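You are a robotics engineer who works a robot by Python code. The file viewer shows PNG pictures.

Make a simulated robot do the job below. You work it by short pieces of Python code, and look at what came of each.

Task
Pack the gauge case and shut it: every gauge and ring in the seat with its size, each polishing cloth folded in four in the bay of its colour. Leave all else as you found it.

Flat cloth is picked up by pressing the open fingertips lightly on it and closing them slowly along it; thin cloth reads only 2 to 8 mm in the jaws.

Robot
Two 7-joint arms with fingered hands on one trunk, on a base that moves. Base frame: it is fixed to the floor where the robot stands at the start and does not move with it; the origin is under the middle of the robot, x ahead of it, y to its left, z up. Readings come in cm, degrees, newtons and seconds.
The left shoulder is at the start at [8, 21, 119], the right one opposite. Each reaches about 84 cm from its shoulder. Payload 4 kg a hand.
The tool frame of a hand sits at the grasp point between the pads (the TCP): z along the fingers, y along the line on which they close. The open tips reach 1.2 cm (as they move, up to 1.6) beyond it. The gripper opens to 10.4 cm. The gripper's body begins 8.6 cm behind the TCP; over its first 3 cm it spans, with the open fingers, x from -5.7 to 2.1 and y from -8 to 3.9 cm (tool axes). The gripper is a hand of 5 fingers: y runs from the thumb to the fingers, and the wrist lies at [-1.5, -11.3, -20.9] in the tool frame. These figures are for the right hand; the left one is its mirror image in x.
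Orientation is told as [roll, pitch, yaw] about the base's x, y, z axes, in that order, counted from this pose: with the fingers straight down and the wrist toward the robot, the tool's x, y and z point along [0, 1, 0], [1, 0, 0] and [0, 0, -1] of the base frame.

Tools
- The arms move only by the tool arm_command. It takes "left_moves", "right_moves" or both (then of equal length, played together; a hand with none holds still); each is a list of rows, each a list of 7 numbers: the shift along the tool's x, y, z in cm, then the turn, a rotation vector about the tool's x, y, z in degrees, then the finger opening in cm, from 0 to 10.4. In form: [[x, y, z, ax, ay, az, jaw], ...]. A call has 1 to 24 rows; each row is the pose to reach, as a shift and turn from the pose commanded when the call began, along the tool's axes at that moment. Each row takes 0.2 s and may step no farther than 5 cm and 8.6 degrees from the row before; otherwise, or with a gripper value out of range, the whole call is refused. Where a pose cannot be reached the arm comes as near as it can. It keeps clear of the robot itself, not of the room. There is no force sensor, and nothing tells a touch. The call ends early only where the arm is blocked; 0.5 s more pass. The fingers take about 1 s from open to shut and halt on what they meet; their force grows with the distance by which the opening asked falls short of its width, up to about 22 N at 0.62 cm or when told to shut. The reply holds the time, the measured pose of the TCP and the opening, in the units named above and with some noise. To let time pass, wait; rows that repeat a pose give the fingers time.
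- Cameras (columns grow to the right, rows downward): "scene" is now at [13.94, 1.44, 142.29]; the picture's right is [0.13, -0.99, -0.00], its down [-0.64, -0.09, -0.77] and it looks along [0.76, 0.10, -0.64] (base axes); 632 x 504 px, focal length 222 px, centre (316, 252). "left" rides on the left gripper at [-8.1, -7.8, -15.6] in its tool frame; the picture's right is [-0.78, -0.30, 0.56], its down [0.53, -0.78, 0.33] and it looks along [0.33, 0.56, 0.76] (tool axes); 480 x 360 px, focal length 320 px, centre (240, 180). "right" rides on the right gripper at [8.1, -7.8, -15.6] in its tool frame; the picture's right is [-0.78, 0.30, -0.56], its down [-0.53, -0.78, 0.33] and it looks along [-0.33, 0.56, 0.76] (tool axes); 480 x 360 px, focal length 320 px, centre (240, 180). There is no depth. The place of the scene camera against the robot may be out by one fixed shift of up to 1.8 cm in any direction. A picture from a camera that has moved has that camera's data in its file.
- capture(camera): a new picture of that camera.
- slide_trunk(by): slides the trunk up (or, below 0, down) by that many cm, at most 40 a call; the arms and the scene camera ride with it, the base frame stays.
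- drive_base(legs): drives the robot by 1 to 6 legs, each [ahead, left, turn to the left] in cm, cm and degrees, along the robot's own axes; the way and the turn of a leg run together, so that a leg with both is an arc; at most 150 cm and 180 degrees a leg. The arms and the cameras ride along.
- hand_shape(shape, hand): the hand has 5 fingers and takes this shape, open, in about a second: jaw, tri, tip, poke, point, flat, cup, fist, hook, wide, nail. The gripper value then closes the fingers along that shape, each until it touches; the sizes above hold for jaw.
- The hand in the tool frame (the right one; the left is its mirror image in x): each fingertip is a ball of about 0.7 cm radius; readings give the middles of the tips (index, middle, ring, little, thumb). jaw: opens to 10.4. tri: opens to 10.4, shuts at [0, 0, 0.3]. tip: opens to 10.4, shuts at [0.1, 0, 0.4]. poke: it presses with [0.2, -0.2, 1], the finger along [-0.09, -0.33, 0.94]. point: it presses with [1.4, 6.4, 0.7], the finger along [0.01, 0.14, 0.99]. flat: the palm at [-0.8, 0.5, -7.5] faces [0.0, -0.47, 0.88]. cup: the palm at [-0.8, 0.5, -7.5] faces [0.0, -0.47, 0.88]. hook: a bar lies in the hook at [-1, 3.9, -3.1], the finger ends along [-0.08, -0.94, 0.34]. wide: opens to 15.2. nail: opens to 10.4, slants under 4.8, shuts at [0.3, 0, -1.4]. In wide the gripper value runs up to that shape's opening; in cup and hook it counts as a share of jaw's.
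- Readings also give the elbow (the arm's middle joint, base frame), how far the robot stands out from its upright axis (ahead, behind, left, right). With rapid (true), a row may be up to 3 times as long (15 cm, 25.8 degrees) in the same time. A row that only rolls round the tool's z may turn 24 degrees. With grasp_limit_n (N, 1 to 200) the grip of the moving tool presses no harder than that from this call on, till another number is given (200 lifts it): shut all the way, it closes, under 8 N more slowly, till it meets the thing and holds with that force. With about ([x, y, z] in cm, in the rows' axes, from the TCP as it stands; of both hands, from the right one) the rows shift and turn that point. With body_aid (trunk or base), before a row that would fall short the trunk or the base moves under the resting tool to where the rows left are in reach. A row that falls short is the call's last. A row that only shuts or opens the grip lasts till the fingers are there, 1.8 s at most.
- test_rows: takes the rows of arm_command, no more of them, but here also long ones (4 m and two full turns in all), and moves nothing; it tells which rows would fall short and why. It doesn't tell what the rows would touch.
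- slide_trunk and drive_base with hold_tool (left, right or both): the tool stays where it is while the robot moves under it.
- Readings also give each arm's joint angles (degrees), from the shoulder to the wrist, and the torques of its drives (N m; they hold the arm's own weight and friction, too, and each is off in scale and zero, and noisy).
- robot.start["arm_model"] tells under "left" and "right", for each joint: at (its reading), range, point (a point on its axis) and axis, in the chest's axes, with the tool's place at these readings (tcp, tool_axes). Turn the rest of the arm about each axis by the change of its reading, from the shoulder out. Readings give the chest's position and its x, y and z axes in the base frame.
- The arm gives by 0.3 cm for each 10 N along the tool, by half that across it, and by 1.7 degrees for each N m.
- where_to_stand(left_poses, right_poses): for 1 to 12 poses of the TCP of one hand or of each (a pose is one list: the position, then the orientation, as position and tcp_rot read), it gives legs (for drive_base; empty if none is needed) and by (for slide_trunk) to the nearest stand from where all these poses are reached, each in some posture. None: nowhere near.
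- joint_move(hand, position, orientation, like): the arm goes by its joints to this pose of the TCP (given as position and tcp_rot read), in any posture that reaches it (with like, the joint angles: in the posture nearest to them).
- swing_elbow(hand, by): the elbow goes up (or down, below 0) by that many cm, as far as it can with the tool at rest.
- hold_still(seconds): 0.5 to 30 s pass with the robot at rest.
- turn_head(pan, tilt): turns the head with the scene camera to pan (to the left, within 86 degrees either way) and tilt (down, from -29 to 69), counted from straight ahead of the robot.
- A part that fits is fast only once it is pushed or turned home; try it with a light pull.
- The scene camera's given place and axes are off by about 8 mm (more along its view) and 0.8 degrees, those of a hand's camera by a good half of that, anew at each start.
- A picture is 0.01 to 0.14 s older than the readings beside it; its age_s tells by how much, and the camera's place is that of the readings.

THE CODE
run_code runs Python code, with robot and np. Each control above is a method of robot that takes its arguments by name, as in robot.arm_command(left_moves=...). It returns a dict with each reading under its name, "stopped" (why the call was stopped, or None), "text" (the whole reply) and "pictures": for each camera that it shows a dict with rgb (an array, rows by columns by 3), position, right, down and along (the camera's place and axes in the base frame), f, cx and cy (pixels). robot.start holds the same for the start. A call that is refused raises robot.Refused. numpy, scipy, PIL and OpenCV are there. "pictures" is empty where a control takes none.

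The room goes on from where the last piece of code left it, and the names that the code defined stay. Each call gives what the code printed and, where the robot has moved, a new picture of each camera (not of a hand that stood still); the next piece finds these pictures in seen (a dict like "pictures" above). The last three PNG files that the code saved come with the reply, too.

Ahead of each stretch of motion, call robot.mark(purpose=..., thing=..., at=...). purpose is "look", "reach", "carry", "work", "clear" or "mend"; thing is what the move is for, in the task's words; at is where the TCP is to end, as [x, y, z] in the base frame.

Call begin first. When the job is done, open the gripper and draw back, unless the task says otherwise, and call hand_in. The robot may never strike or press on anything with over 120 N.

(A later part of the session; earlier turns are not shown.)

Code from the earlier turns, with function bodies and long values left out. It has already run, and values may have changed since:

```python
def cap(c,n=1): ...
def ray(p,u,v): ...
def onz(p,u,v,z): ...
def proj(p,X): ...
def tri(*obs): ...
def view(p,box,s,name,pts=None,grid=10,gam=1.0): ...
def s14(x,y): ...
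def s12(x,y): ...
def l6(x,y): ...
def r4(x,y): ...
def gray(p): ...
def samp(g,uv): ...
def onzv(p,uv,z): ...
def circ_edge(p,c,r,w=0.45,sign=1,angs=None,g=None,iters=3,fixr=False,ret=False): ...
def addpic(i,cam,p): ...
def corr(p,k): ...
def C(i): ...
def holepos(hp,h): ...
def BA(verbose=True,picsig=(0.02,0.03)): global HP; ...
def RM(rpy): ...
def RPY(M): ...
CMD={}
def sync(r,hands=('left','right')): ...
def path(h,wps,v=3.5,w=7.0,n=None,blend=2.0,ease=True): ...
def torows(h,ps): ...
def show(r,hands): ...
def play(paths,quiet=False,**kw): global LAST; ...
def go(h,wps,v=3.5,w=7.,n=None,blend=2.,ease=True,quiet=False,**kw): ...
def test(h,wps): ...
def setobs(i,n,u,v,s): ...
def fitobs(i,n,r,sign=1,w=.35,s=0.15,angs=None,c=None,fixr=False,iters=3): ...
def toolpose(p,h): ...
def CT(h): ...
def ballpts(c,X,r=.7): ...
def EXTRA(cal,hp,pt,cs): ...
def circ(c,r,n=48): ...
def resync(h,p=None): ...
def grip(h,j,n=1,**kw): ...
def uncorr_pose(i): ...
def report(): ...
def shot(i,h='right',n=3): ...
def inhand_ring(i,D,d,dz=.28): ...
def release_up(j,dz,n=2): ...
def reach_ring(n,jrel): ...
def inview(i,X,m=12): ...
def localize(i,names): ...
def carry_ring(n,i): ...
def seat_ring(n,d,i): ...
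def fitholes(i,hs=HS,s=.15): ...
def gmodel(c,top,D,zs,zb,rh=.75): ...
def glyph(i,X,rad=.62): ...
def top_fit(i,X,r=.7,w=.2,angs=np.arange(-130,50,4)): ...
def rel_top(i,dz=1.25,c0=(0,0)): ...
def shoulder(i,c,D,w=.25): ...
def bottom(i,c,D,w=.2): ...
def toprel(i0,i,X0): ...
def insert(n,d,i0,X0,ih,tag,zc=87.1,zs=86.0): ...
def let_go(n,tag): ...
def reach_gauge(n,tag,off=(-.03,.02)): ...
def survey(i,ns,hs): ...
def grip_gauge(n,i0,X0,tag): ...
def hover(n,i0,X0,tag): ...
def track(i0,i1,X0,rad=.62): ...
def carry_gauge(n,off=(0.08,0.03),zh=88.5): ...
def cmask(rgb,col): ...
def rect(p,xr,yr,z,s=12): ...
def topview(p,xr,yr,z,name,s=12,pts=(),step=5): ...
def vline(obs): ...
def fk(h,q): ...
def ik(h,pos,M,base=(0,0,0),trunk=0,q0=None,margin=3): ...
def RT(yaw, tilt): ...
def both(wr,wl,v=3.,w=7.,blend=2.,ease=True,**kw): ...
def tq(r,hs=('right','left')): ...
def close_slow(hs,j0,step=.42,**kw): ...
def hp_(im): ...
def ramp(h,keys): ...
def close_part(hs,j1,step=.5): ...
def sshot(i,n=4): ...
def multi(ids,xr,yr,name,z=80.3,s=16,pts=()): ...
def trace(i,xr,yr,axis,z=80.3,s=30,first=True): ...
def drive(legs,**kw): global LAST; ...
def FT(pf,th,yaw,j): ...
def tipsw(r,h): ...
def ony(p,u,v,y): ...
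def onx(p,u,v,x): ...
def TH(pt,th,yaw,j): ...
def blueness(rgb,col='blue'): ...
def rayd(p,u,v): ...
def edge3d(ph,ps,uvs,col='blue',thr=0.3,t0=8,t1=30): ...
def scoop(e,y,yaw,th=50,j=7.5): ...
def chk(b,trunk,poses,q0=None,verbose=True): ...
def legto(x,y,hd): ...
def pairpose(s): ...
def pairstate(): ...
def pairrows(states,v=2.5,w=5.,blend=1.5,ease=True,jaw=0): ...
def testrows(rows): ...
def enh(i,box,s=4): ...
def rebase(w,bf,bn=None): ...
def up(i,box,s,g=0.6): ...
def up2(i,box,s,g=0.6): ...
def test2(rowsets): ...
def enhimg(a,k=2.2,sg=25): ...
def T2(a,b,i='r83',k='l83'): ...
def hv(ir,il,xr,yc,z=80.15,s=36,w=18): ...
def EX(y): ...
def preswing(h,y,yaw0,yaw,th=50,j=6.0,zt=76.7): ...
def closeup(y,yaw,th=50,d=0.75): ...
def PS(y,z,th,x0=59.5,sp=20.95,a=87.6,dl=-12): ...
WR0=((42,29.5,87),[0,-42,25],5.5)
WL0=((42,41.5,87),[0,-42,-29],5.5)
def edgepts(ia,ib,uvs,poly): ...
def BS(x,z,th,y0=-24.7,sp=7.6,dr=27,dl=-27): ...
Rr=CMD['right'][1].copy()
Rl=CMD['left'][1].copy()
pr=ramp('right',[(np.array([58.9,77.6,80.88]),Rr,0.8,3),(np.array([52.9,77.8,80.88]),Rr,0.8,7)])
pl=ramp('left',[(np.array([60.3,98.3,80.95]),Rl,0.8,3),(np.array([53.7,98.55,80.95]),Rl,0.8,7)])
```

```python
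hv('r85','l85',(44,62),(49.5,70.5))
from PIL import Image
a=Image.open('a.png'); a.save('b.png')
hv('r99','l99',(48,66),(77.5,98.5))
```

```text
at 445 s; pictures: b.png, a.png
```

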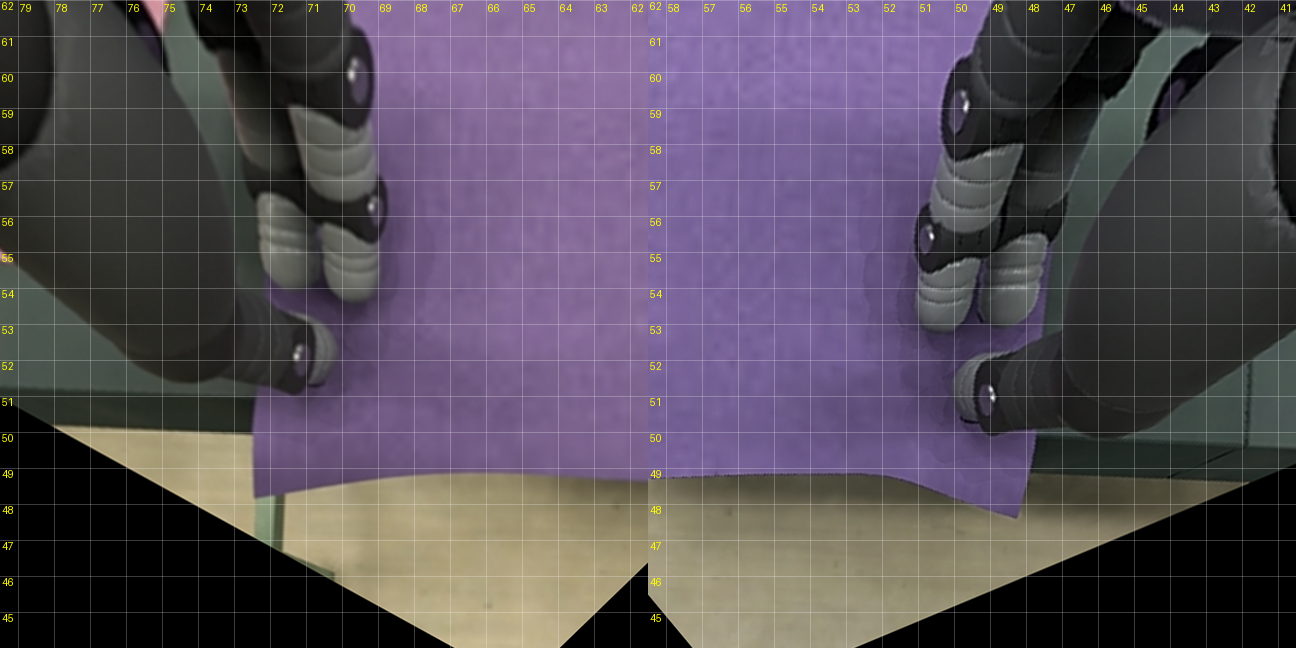

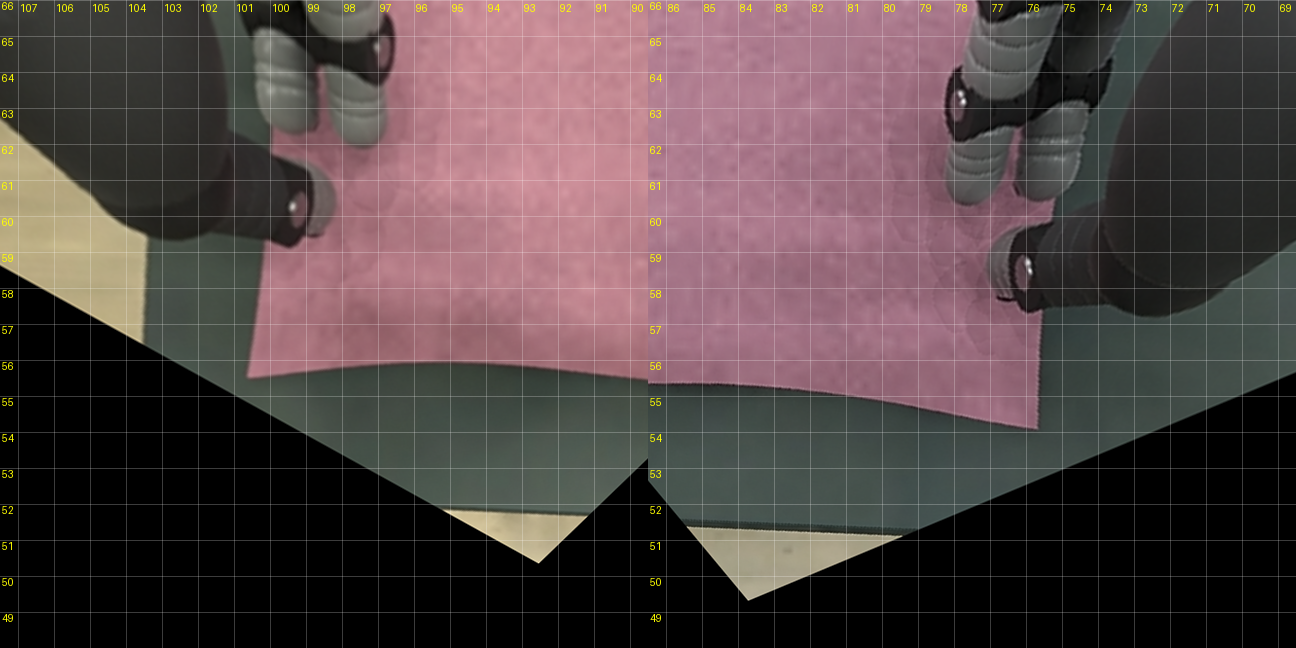

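```python
robot.mark(purpose="work", thing="pink polishing cloth", at=[51.5,77.85,80.85])
pr=ramp('right',[(np.array([51.5,77.85,80.85]),Rr,0.8,3)])
pl=ramp('left',[(np.array([51.9,98.6,80.9]),Rl,0.8,3)])
r=play({'right':pr,'left':pl})
shot('r101','right');shot('l101','left')
hv('r101','l101',(44,62),(77.5,98.5))
```

```text
right [51.67, 78.21, 81.16] [-0.1, -1.7, 4.9] w 0.77 | cmd [51.5  77.85 80.85] [-0. -1.  5.] q [-26.7, 1.4, 7.9, 100.0, -9.6, -63.8, 14.9]
left [52.07, 98.67, 81.15] [-0.4, -1.5, -10.8] w 0.94 | cmd [51.9 98.6 80.9] [ -0.  -1. -11.] q [-81.8, 4.1, 72.2, 100.3, -2.4, -63.0, -2.0]
r101 cam-cmd [0.2  0.31 0.26] read-cmd [0.17 0.36 0.31] [-0.1  -1.71  5.06]
l101 cam-cmd [ 0.32 -0.12  0.39] read-cmd [0.17 0.07 0.25] [ -0.34  -1.53 -10.89]
at 447 s; pictures: scene, right, left, a.png
```

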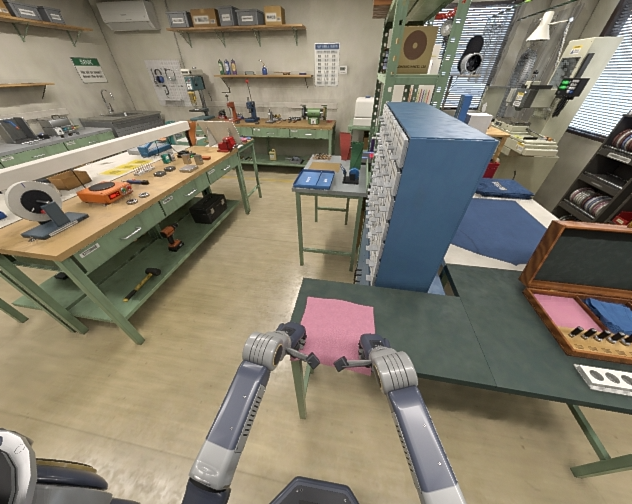

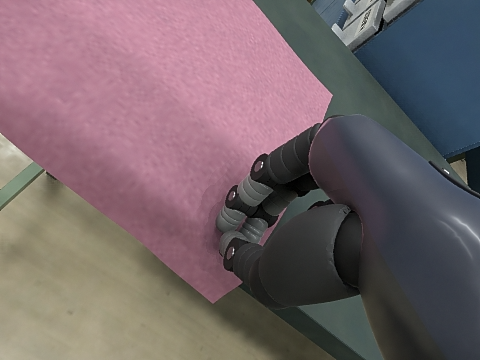

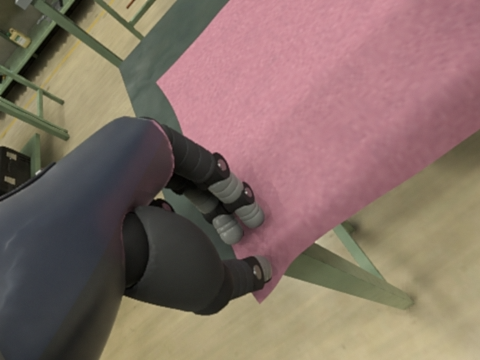

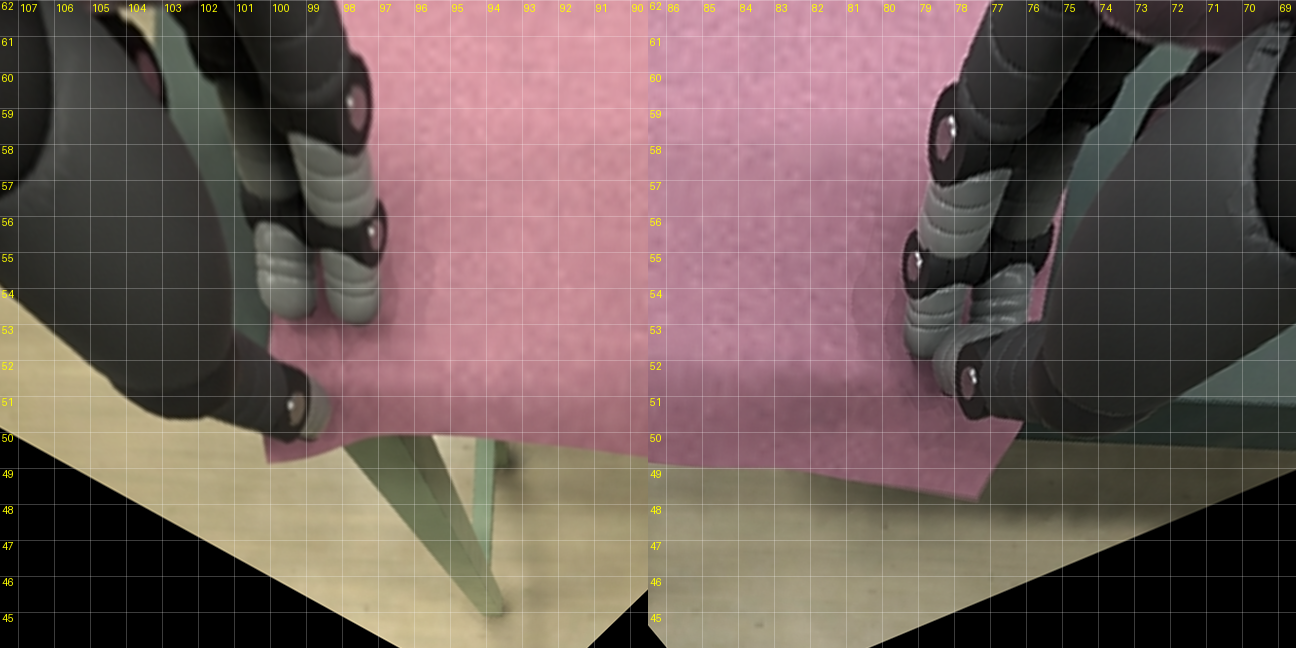

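```python
wr=preswing('right',77.9,5,2); wl=preswing('left',98.6,-11,-8)
print(wr[0],wl[0])
robot.mark(purpose="reach", thing="pink polishing cloth", at=list(np.round(wr[-1][0],1)))
r=both(wr,wl,v=2.8,w=7,blend=1.2)
shot('r102','right');shot('l102','left')
```

```text
((np.float64(51.2), np.float64(77.85), 84.0), [0, -4, 5], 1.5) ((np.float64(51.6), np.float64(98.6), 84.0), [0, -4, -11], 1.5)
right [52.6, 78.19, 79.83] [0.0, -50.3, 2.1] w 5.88 | cmd [52.54 77.98 79.77] [ -0. -50.   2.] q [-37.7, -15.3, 4.6, 80.1, -121.2, -37.0, 130.2]
left [53.46, 98.34, 79.84] [-0.3, -50.1, -7.8] w 5.87 | cmd [53.41 98.3  79.77] [  0. -50.  -8.] q [-67.7, -20.2, 29.0, 80.6, -117.0, -35.5, 135.3]
r102 cam-cmd [0.02 0.26 0.09] read-cmd [0.06 0.21 0.06] [ -0.08 -50.32   2.04]
l102 cam-cmd [ 0.14 -0.04  0.02] read-cmd [0.05 0.04 0.07] [ -0.22 -50.12  -7.87]
at 450 s; pictures: scene, right, left
```

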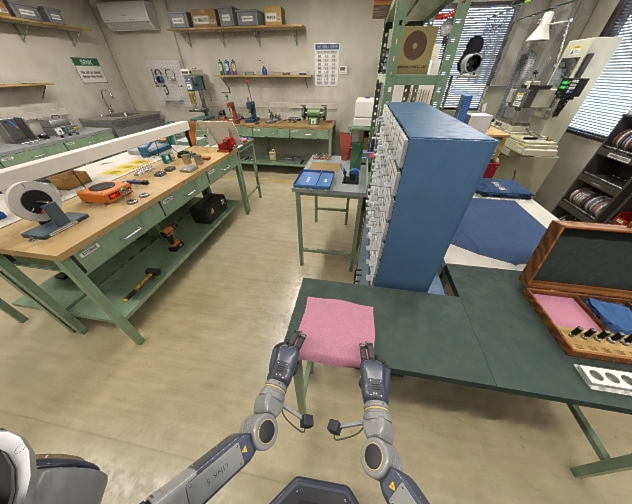

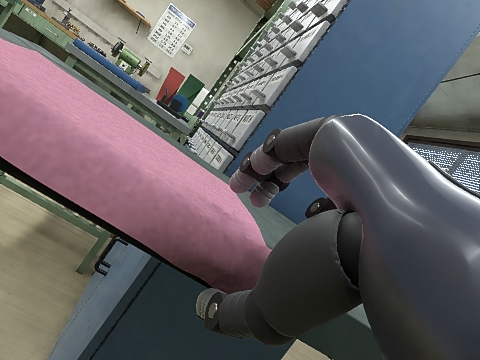

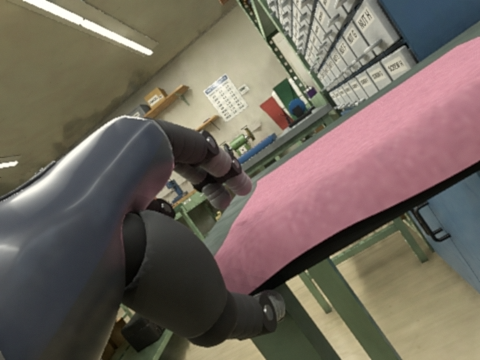

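```python
def pair2(ids,boxes,s=3,g=0.8,name='a.png'):
    ims=[]
    for i,b in zip(ids,boxes):
        a=C(i)['rgb'].astype(float)/255
        im=Image.fromarray((np.clip(a**g,0,1)*255).astype(np.uint8)).crop(b).resize(((b[2]-b[0])*s,(b[3]-b[1])*s),Image.LANCZOS)
        ims.append(im)
    W=sum(i.width for i in ims);H=max(i.height for i in ims)
    o=Image.new('RGB',(W,H));x=0
    for im in ims: o.paste(im,(x,0));x+=im.width
    o.save(name)
pair2(['l102','r102'],[(150,150,370,350),(110,150,330,350)],name='a.png')
pair2(['l86','r86'],[(150,150,370,350),(110,150,330,350)],name='b.png')
pair2(['l87','r87'],[(150,150,370,350),(110,150,330,350)],name='c.png')
```

```text
at 450 s; pictures: a.png, b.png, c.png
```

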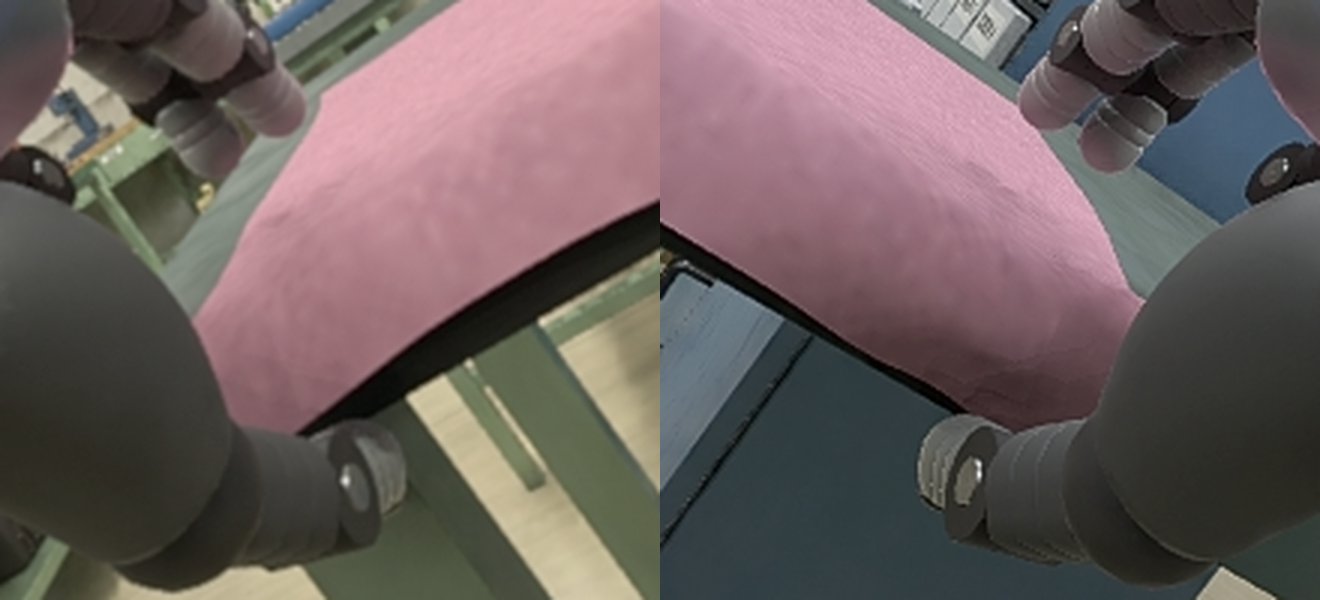

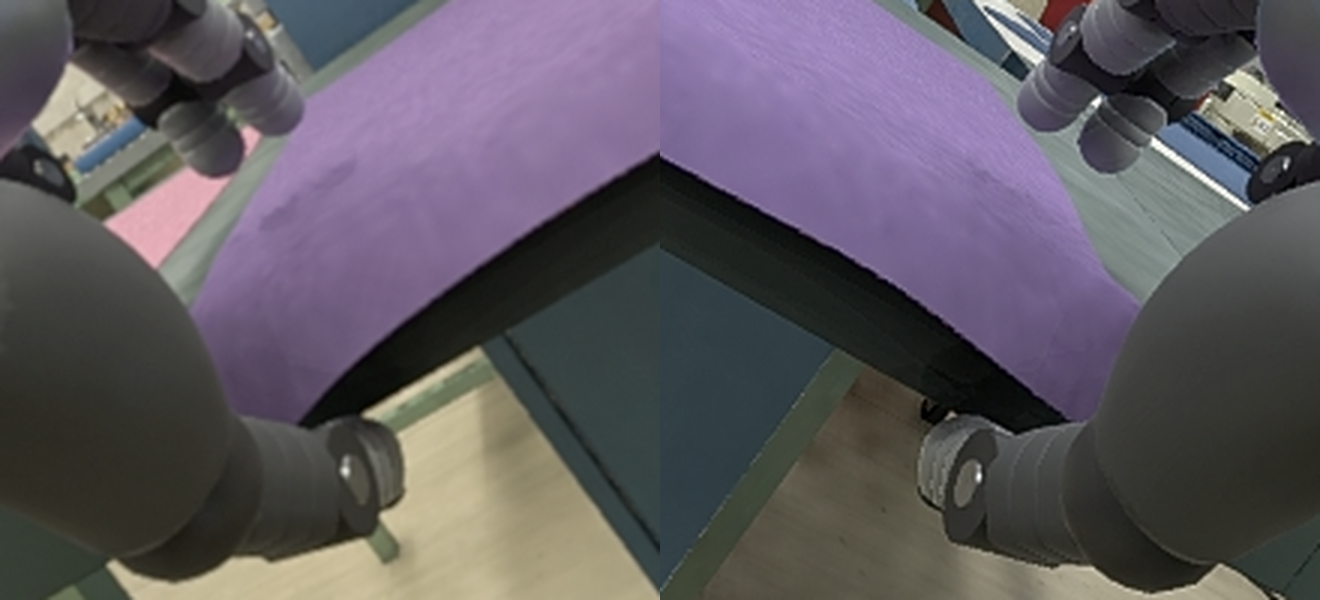

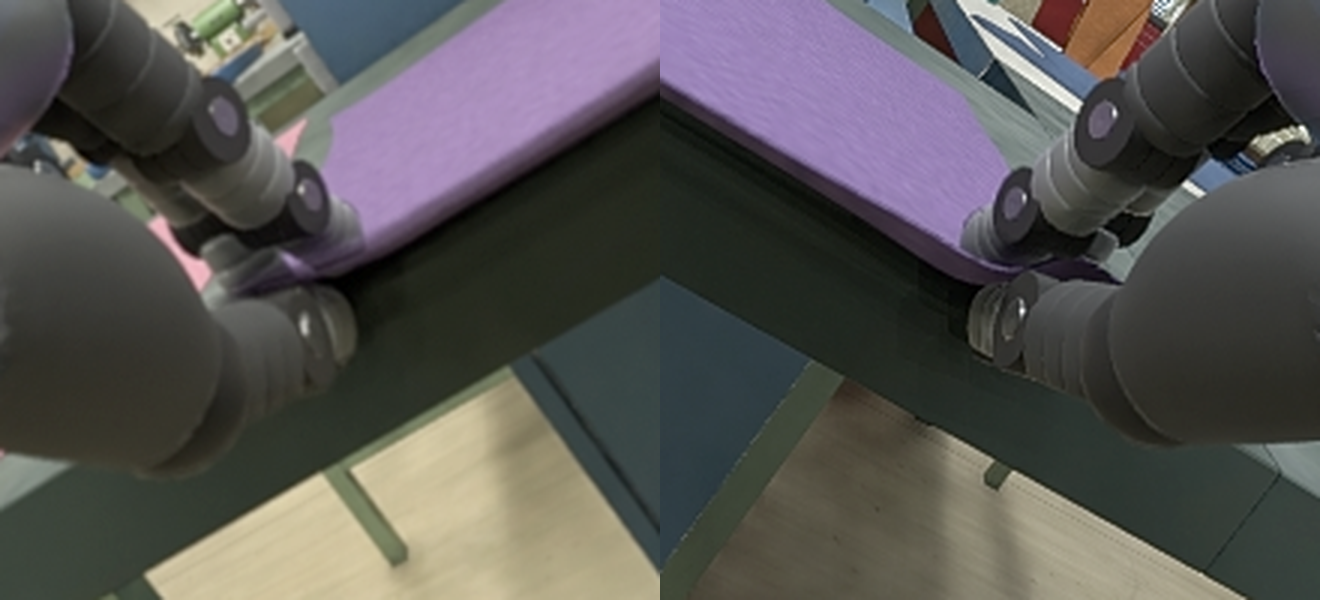

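```python
import cv2
def ray(p,u,v):
    d=np.array(p['along'])+np.array(p['right'])*(u-p['cx'])/p['f']+np.array(p['down'])*(v-p['cy'])/p['f']
    return np.array(p['position'],float), d/np.linalg.norm(d)
def pinkmask(i):
    a=C(i)['rgb'].astype(float)
    return (a[...,0]-a[...,1]>0.16*a[...,0])&(a[...,2]>a[...,1]-2)&(a[...,0]>40)
def loweredge(i,us,v0=150,v1=355):
    m=pinkmask(i); out=[]
    m=cv2.morphologyEx(m.astype(np.uint8),cv2.MORPH_OPEN,np.ones((3,3),np.uint8))
    n,lab,st,_=cv2.connectedComponentsWithStats(m); k=1+np.argmax(st[1:,4]); m=lab==k
    for u in us:
        vv=np.nonzero(m[v0:v1,u])[0]
        if len(vv): out.append((u,v0+vv.max()+0.5))
    return out
def match(i1,e1,i2,e2):
    p1,p2=C(i1),C(i2); res=[]
    for (u,v) in e1:
        o1,d1=ray(p1,u,v); best=None
        for (a,b) in e2:
            o2,d2=ray(p2,a,b)
            A=np.array([d1,-d2]).T; t,*_=np.linalg.lstsq(A,o2-o1,rcond=None)
            X1=o1+t[0]*d1; X2=o2+t[1]*d2; e=np.linalg.norm(X1-X2)
            if best is None or e<best[0]: best=(e,(X1+X2)/2,a,b)
        res.append((u,v,best))
    return res
e1=loweredge('r101',list(range(120,214,12))+[213]); e2=loweredge('r102',range(40,250,1))
for u,v,b in match('r101',e1,'r102',e2): print(u,v,round(b[0],2),np.round(b[1],2),'dx',round(b[1][0]-EX(b[1][1]),2),b[2:])
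e1=loweredge('l101',range(260,380,12)); e2=loweredge('l102',range(225,440,1))
for u,v,b in match('l101',e1,'l102',e2): print(u,v,round(b[0],2),np.round(b[1],2),'dx',round(b[1][0]-EX(b[1][1]),2),b[2:])
print(tipsw(r,'right')); print(tipsw(r,'left'))
```

```text
120 224.5 0.01 [49.76 83.68 78.1 ] dx -1.73 (129, np.float64(235.5))
132 231.5 0.01 [49.83 82.89 78.04] dx -1.64 (144, np.float64(244.5))
144 241.5 0.0 [49.75 81.98 77.98] dx -1.68 (160, np.float64(255.5))
156 252.5 0.0 [49.59 81.04 77.98] dx -1.79 (177, np.float64(266.5))
168 264.5 0.01 [49.33 80.09 78.15] dx -2.02 (196, np.float64(275.5))
180 274.5 0.03 [49.13 79.24 78.4 ] dx -2.17 (214, np.float64(281.5))
192 285.5 0.01 [48.92 78.29 78.56] dx -2.35 (233, np.float64(290.5))
204 296.5 0.24 [48.62 77.67 79.11] dx -2.62 (249, np.float64(289.5))
213 302.5 0.83 [48.69 77.31 79.13] dx -2.54 (249, np.float64(289.5))
260 300.5 0.99 [49.69 99.78 79.46] dx -2.5 (225, np.float64(286.5))
272 288.5 0.03 [49.73 99.29 79.36] dx -2.44 (225, np.float64(286.5))
284 270.5 0.0 [50.62 98.5  78.12] dx -1.51 (255, np.float64(289.5))
296 255.5 0.01 [50.85 97.3  78.17] dx -1.23 (274, np.float64(274.5))
308 245.5 0.01 [50.81 96.28 78.28] dx -1.23 (290, np.float64(262.5))
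320 235.5 0.0 [50.78 95.31 78.33] dx -1.22 (306, np.float64(251.5))
332 226.5 0.02 [50.72 94.4  78.36] dx -1.23 (322, np.float64(241.5))
344 219.5 0.02 [50.57 93.61 78.39] dx -1.35 (336, np.float64(233.5))
356 210.5 0.01 [50.55 92.74 78.34] dx -1.34 (353, np.float64(224.5))
368 202.5 0.01 [50.49 91.93 78.26] dx -1.36 (370, np.float64(216.5))
[[55.25 79.2  82.4 ]
 [55.28 77.33 82.41]
 [50.41 78.   76.76]]
[[55.96 97.1  82.34]
 [56.25 98.72 82.42]
 [51.18 98.63 76.76]]
at 450 s; pictures: none, as the robot has not moved
```

```python
kr=closeup(77.8,2); kl=closeup(98.75,-8)
robot.mark(purpose="reach", thing="pink polishing cloth", at=list(np.round(kr[2][0],1)))
r=play({'right':ramp('right',kr),'left':ramp('left',kl)})
shot('r103','right');shot('l103','left')
pair2(['l103','r103'],[(150,150,370,350),(110,150,330,350)],name='a.png')
```

```text
right [50.74, 77.95, 80.94] [-0.1, -50.0, 2.1] w 0.16 | cmd [50.7  77.81 80.93] [ -0. -50.   2.] q [-37.2, -19.0, 2.3, 84.7, -118.4, -37.9, 127.1]
left [51.77, 98.74, 80.9] [-0.2, -50.1, -7.8] w 0.54 | cmd [51.6  98.71 80.93] [  0. -50.  -8.] q [-65.2, -23.9, 24.3, 85.3, -113.3, -37.2, 132.1]
r103 cam-cmd [0.03 0.26 0.12] read-cmd [0.04 0.14 0.01] [ -0.08 -50.06   2.08]
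l103 cam-cmd [ 0.07  0.1  -0.01] read-cmd [ 0.17  0.03 -0.03] [ -0.19 -50.14  -7.82]
at 453 s; pictures: scene, right, left, a.png
```

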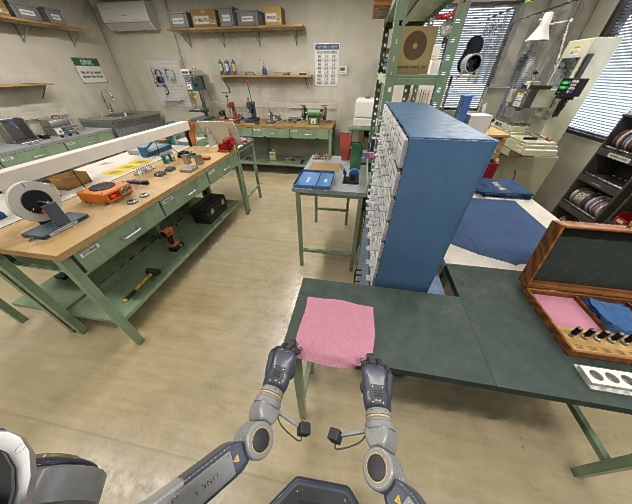

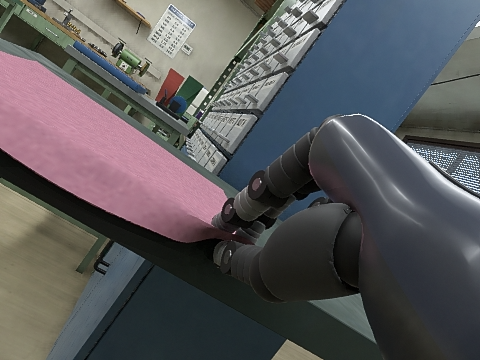

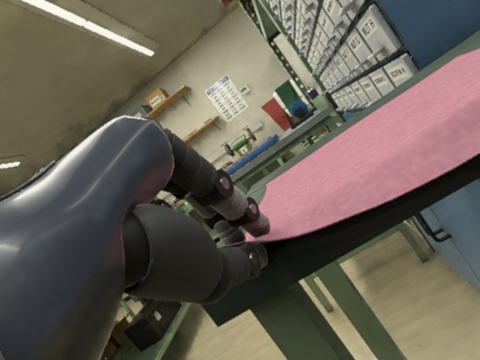

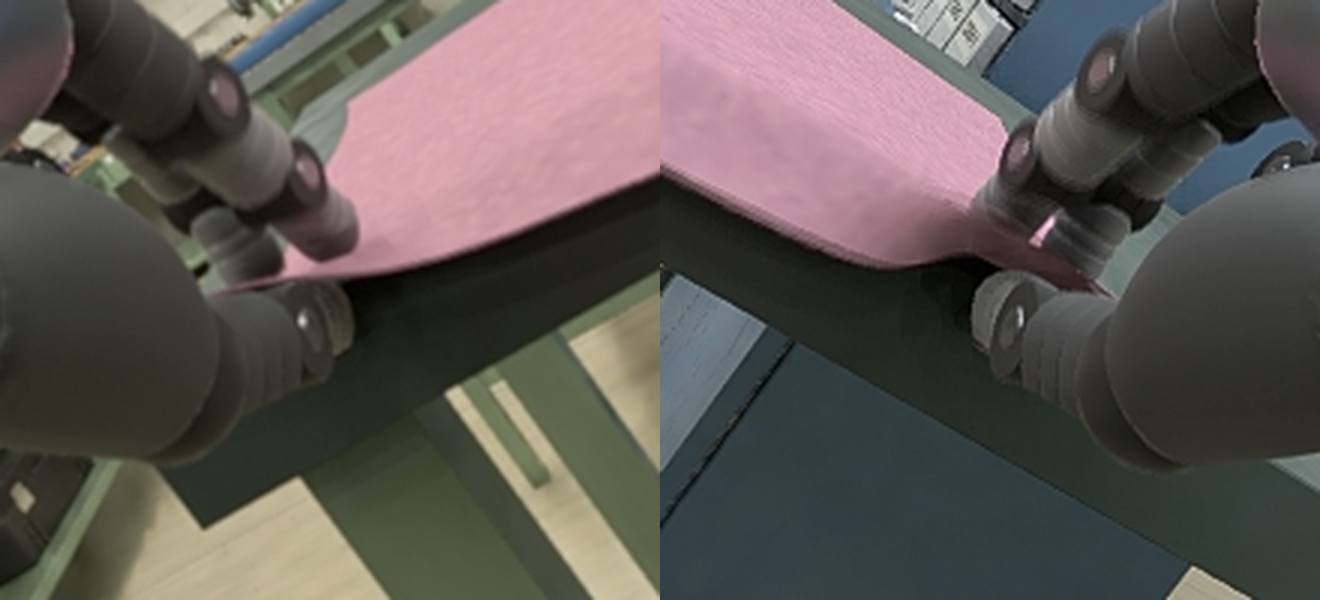

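```python
pr0=CMD['right'][0].copy(); pl0=CMD['left'][0].copy()
def lf(p,yaw): return [((p[0]+0.5,p[1],84.5),[0,-46,yaw],0),((p[0]+5,p[1],95),[0,-36,yaw],0),((p[0]+7,p[1],107.5),[0,-30,yaw],0)]
robot.mark(purpose="work", thing="pink polishing cloth", at=[round(pr0[0]+7,1),round(pr0[1],1),107.5])
r=both(lf(pr0,2),lf(pl0,-8),v=2.3)
shot('r104','right',1);shot('l104','left',1);sshot('s62',1)
print(np.round(pairstate(),2))
```

```text
right [57.66, 78.01, 107.51] [-0.3, -30.2, 2.5] w 0.0 | cmd [ 57.7   77.81 107.5 ] [ -0. -30.   2.] q [-24.9, 20.5, 4.2, 121.7, -18.3, -76.4, 10.3]
left [58.63, 98.67, 107.42] [-0.3, -30.4, -7.9] w 0.02 | cmd [ 58.6   98.71 107.5 ] [  0. -30.  -8.] q [-58.5, 31.5, 55.0, 121.7, -9.8, -72.0, -20.3]
r104 cam-cmd [0.09 0.16 0.07] read-cmd [-0.04  0.2   0.01] [ -0.35 -30.05   2.38]
l104 cam-cmd [ 0.04  0.02 -0.02] read-cmd [ 0.03 -0.04 -0.08] [ -0.26 -30.34  -8.04]
[ 58.15  88.26 107.5   -2.46  30.     4.46  -5.54  20.92]
at 457 s; pictures: scene, right, left
```

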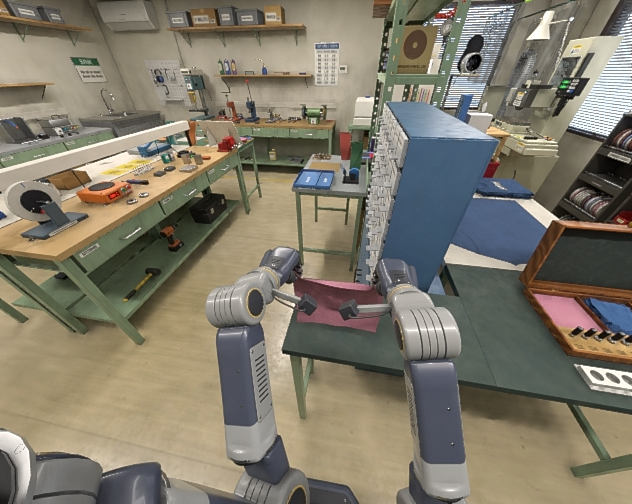

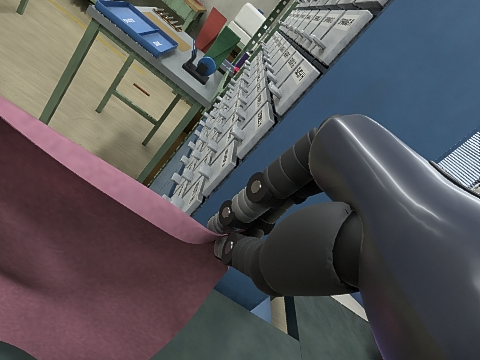

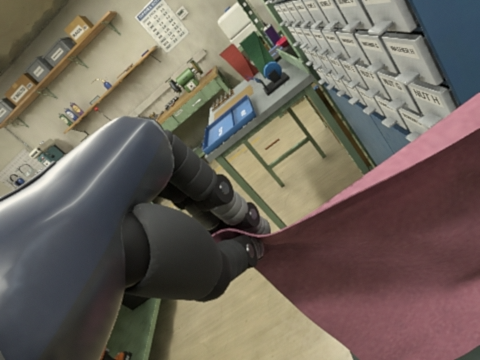

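```python
up('s62',(270,260,400,350),9,0.7)
p=C('s62')
for uv in [(297,321),(377,331),(335,327)]:
    print([np.round(onx(p,*uv,x),1) for x in (58,59,60,61)])
print(pairpose(PS(26.5,107,30)), PS(26.5,107,30))
print(legto(18,-8,55))
```

```text
[array([58. , 99.4, 87.7]), array([59. , 99.7, 86.2]), array([ 60. , 100. ,  84.7]), array([ 61. , 100.3,  83.1])]
[array([58. , 75. , 87.3]), array([59. , 74.7, 85.8]), array([60. , 74.3, 84.2]), array([61. , 74. , 82.7])]
[array([58. , 87.6, 86.9]), array([59. , 87.6, 85.3]), array([60. , 87.5, 83.7]), array([61. , 87.5, 82.2])]
((array([ 69.94,  26.06, 107.  ]), array([[-1.  , -0.02, -0.01],
       [-0.02,  0.87,  0.5 ],
       [-0.  ,  0.5 , -0.87]])), (array([ 49.01,  26.94, 107.  ]), array([[-0.97,  0.22,  0.12],
       [ 0.25,  0.84,  0.48],
       [ 0.  ,  0.5 , -0.87]]))) [59.4785, 26.5, 107, 87.6, 30, 3.4, -12, 20.95]
[-34.52081824231277, -93.91231816558145, 54.8]
at 457 s; pictures: none, as the robot has not moved
```

```python
for i in range(48,63):
    try: p=C('s%d'%i); print(i,np.round(p['position'],1),np.round(p['along'],2))
    except Exception as e: print(i,'-')
```

```text
48 [ 33.4  -7.9 147.9] [ 0.77  0.1  -0.63]
49 [ 33.4  -7.9 147.9] [ 0.77  0.1  -0.63]
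50 [ 33.3  -7.9 147.9] [ 0.77  0.1  -0.63]
51 [ 33.3  -7.9 147.9] [ 0.77  0.1  -0.63]
52 [ 18.   60.5 147.9] [ 0.77  0.1  -0.63]
53 [ 25.6   3.7 147.9] [ 0.35  0.69 -0.63]
54 [ 25.6   3.8 147.8] [ 0.35  0.69 -0.63]
55 [ 25.5   3.7 147.9] [ 0.35  0.69 -0.63]
56 [ 25.5   3.6 147.9] [ 0.35  0.69 -0.63]
57 [ 18.5  25.2 147.8] [ 0.69  0.36 -0.63]
58 [ 31.2 -22.2 147.8] [ 0.77  0.11 -0.63]
59 [ 31.2 -22.2 147.7] [ 0.77  0.11 -0.63]
60 [ 31.1 -22.2 147.8] [ 0.77  0.11 -0.63]
61 [ 19.   88.3 147.8] [ 0.77  0.1  -0.63]
62 [ 19.   88.3 147.7] [ 0.77  0.1  -0.63]
at 457 s; pictures: none, as the robot has not moved
```

```python
pair2(['s52','s62'],[(270,250,410,350),(270,250,410,350)],s=5,g=0.7,name='a.png')
pair2(['l88','r88'],[(0,0,480,360),(0,0,480,360)],s=1,g=0.8,name='b.png')
```

```text
at 457 s; pictures: a.png, b.png
```

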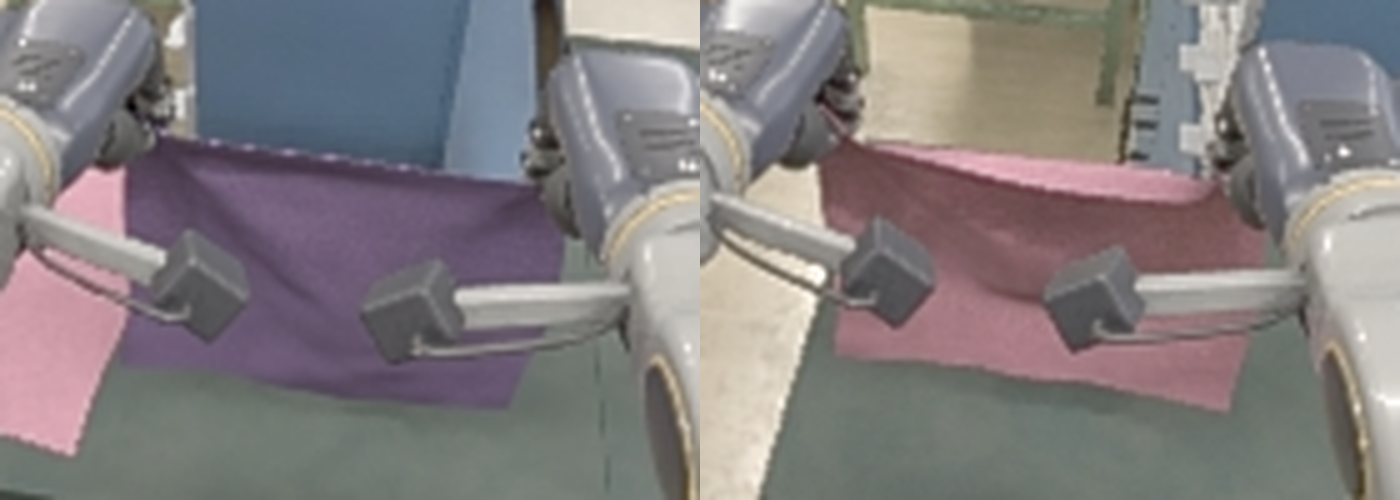

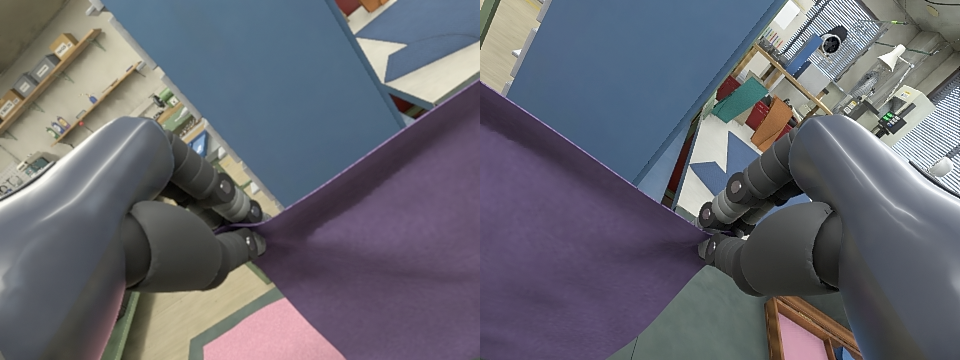

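```python
robot.mark(purpose="carry", thing="pink polishing cloth", at=[69.9,26.1,104.4])
r=drive([legto(18,-8,55)])
print(np.round(pairstate(),2))
rows=pairrows([PS(26.5,107,30),PS(26.5,104.4,30)],v=2.4,blend=1)
print(test2(rows))
```

```text
drive [ 5.57 87.48  0.2 ] -> [17.11, -7.03, 55.0] None
right [55.08, 30.25, 107.59] [-0.3, -30.0, 57.4] 0.0
left [38.53, 42.76, 107.51] [0.0, -30.2, 46.9] 0.02
[ 46.8   36.5  107.55  52.91  30.1    4.49  -6.01  20.75]
['every row is in reach']
at 462 s; pictures: scene, right, left
```

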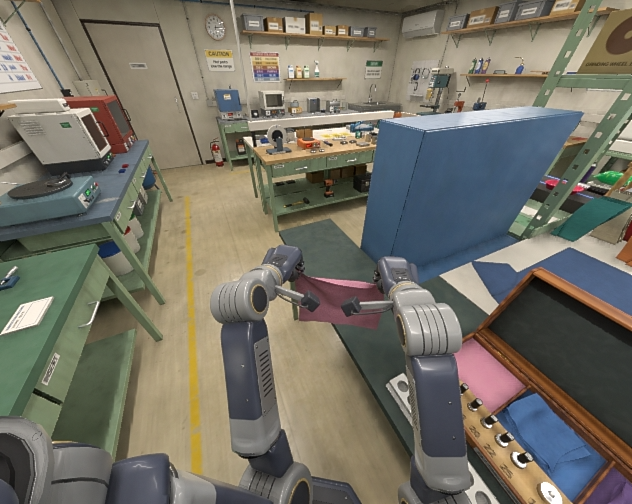

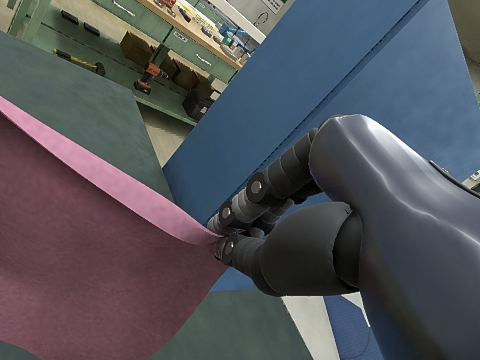

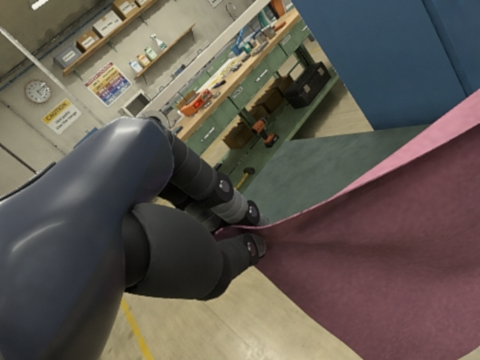

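```python
X0=59.35; SP=21.1
def P2(y,z,th,x0=X0,a=87.6): return PS(y,z,th,x0,SP,a)
r=play(pairrows([P2(26.5,107,30),P2(26.5,104.4,30)],v=2.4,blend=1))
robot.mark(purpose="work", thing="pink polishing cloth", at=[70.5,43.0,91.1])
r=play(pairrows([P2(30.3,101.6,29),P2(34.7,98.3,28),P2(38.5,95.3,27),P2(41.5,92.8,26),P2(43.5,91.1,25)],v=1.8,blend=1))
shot('r105','right',1);shot('l105','left',1);sshot('s63',2)
multi(['s63','s53'],(42,78),(18,54),'a.png',z=80.3,s=16)
```

```text
right [70.11, 25.97, 104.25] [-0.1, -30.1, 91.3] w 0.0 | cmd [ 69.87  26.06 104.4 ] [  0. -30.  91.] q [11.2, 33.6, 19.6, 94.2, 47.8, -89.3, -50.8]
left [48.97, 26.94, 104.22] [0.3, -30.1, 75.2] w 0.02 | cmd [ 48.79  26.94 104.4 ] [ -0.  -30.   75.6] q [-90.6, 39.7, 42.0, 93.4, -84.2, -78.7, 48.6]
right [70.6, 42.91, 91.1] [0.4, -25.0, 91.0] w 0.0 | cmd [70.6  43.06 91.1 ] [  0. -25.  91.] q [1.0, 44.8, 14.0, 50.5, 42.3, -56.5, -62.8]
left [49.49, 44.13, 91.02] [0.0, -25.0, 75.3] w 0.02 | cmd [49.52 43.94 91.1 ] [  0.  -25.   75.6] q [-65.8, 35.6, 50.0, 76.0, -69.8, -52.0, 49.5]
r105 cam-cmd [ 0.04 -0.01 -0.08] read-cmd [-0.   -0.15  0.  ] [  0.23 -25.    91.1 ]
l105 cam-cmd [0.16 0.03 0.  ] read-cmd [-0.03  0.19 -0.08] [  0.03 -25.    75.43]
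at 472 s; pictures: scene, right, left, a.png
```

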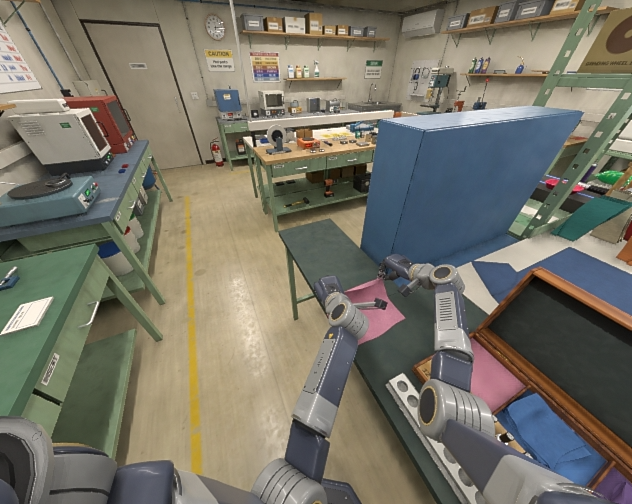

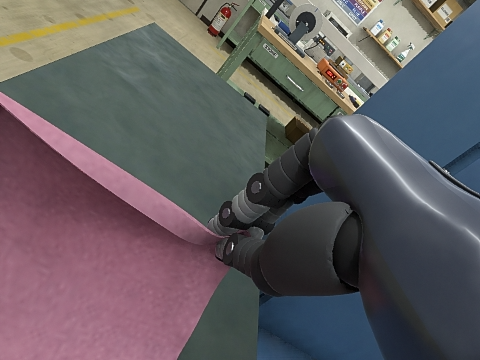

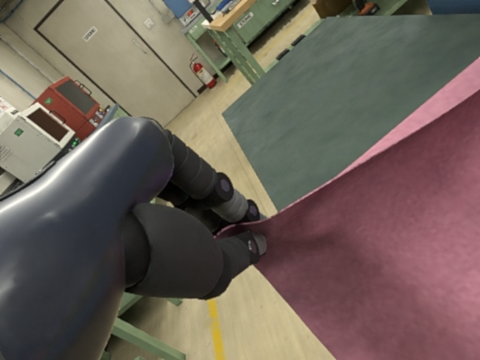

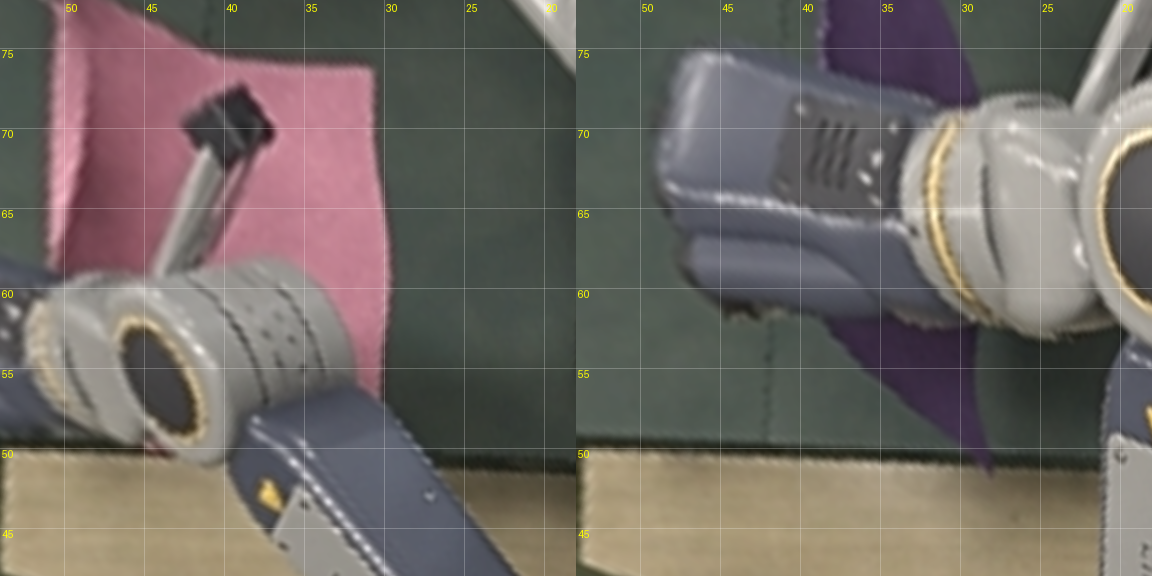

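```python
multi(['s63','s54'],(42,78),(18,54),'a.png',z=80.3,s=16)
multi(['s55','s56'],(42,78),(18,54),'b.png',z=80.3,s=16)
```

```text
at 472 s; pictures: a.png, b.png
```

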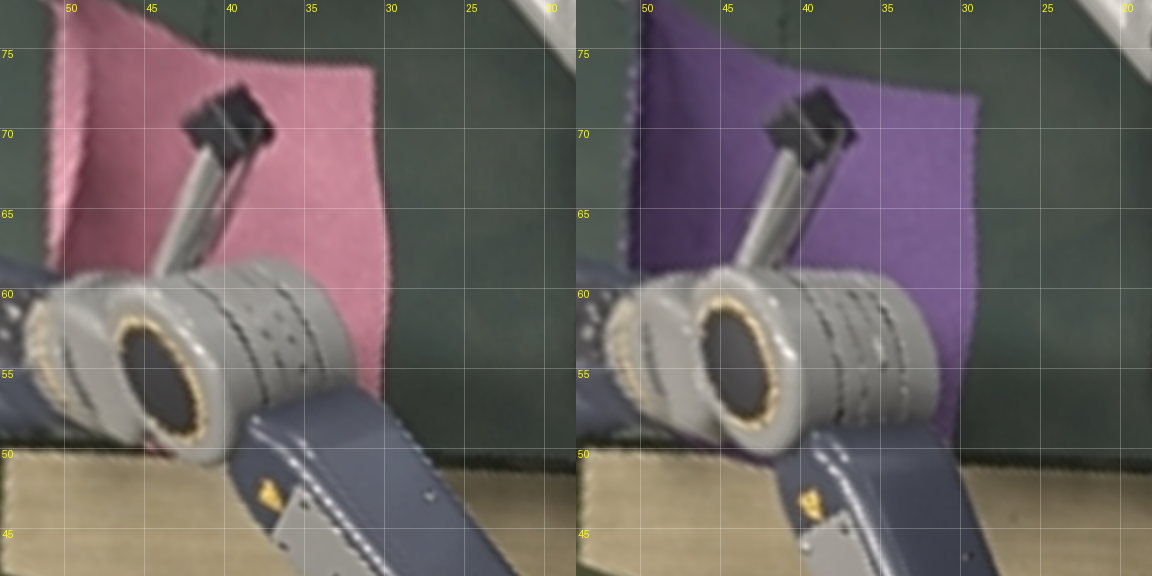

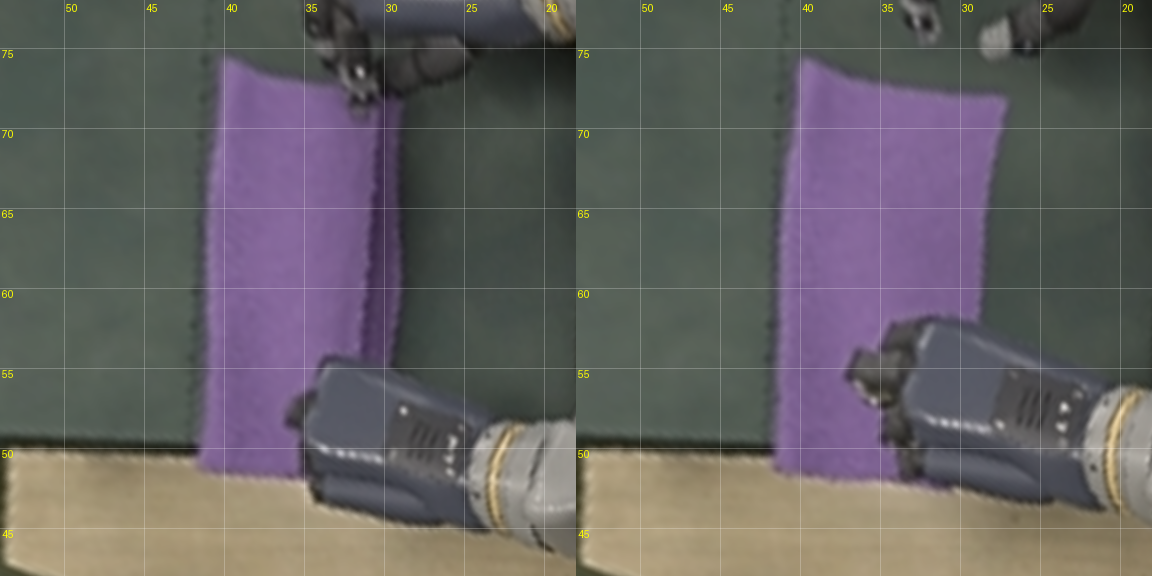

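```python
X0=58.05
def P2(y,z,th,x0=None,a=87.0): return PS(y,z,th,X0 if x0 is None else x0,SP,a)
robot.mark(purpose="mend", thing="pink polishing cloth", at=[68.6,26.0,104.4])
st=[P2(38.0,95.6,27,59.1),P2(32.0,101.0,29,58.5),P2(28.0,105.0,30,58.1),P2(26.5,106.0,30),P2(26.3,104.4,30)]
rows=pairrows(st,v=2.3,blend=1.2)
print(test2(rows))
r=play(rows)
robot.mark(purpose="work", thing="pink polishing cloth", at=[69.3,43.0,91.1])
r=play(pairrows([P2(30.3,101.6,29),P2(34.7,98.3,28),P2(38.5,95.3,27),P2(41.5,92.8,26),P2(43.5,91.1,25)],v=1.8,blend=1))
shot('r106','right',1);shot('l106','left',1);sshot('s64',2)
multi(['s64','s54'],(42,78),(18,54),'a.png',z=80.3,s=16)
```

```text
['every row is in reach']
right [68.51, 25.6, 104.34] [0.1, -30.1, 90.3] w 0.0 | cmd [ 68.56  25.75 104.4 ] [  0.  -30.   90.4] q [9.5, 31.2, 20.3, 98.0, 47.2, -89.0, -49.0]
left [47.56, 26.77, 104.37] [0.2, -29.8, 75.2] w 0.02 | cmd [ 47.48  26.85 104.4 ] [  0. -30.  75.] q [-91.8, 37.5, 41.9, 96.8, -82.9, -80.0, 47.5]
right [69.35, 42.73, 90.89] [0.1, -25.2, 90.5] w 0.0 | cmd [69.3  42.95 91.1 ] [  0.  -25.   90.4] q [-0.7, 42.3, 14.2, 54.2, 41.4, -55.8, -60.9]
left [48.3, 44.05, 91.12] [0.0, -25.1, 74.9] w 0.02 | cmd [48.22 44.05 91.1 ] [ -0. -25.  75.] q [-67.4, 33.4, 51.6, 79.2, -67.5, -51.6, 47.5]
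r106 cam-cmd [ 0.11  0.01 -0.16] read-cmd [ 0.05 -0.22 -0.21] [ -0.07 -25.34  90.63]
l106 cam-cmd [0.13 0.   0.08] read-cmd [ 0.08 -0.    0.02] [  0.14 -25.3   74.99]
at 479 s; pictures: scene, right, left, a.png
```

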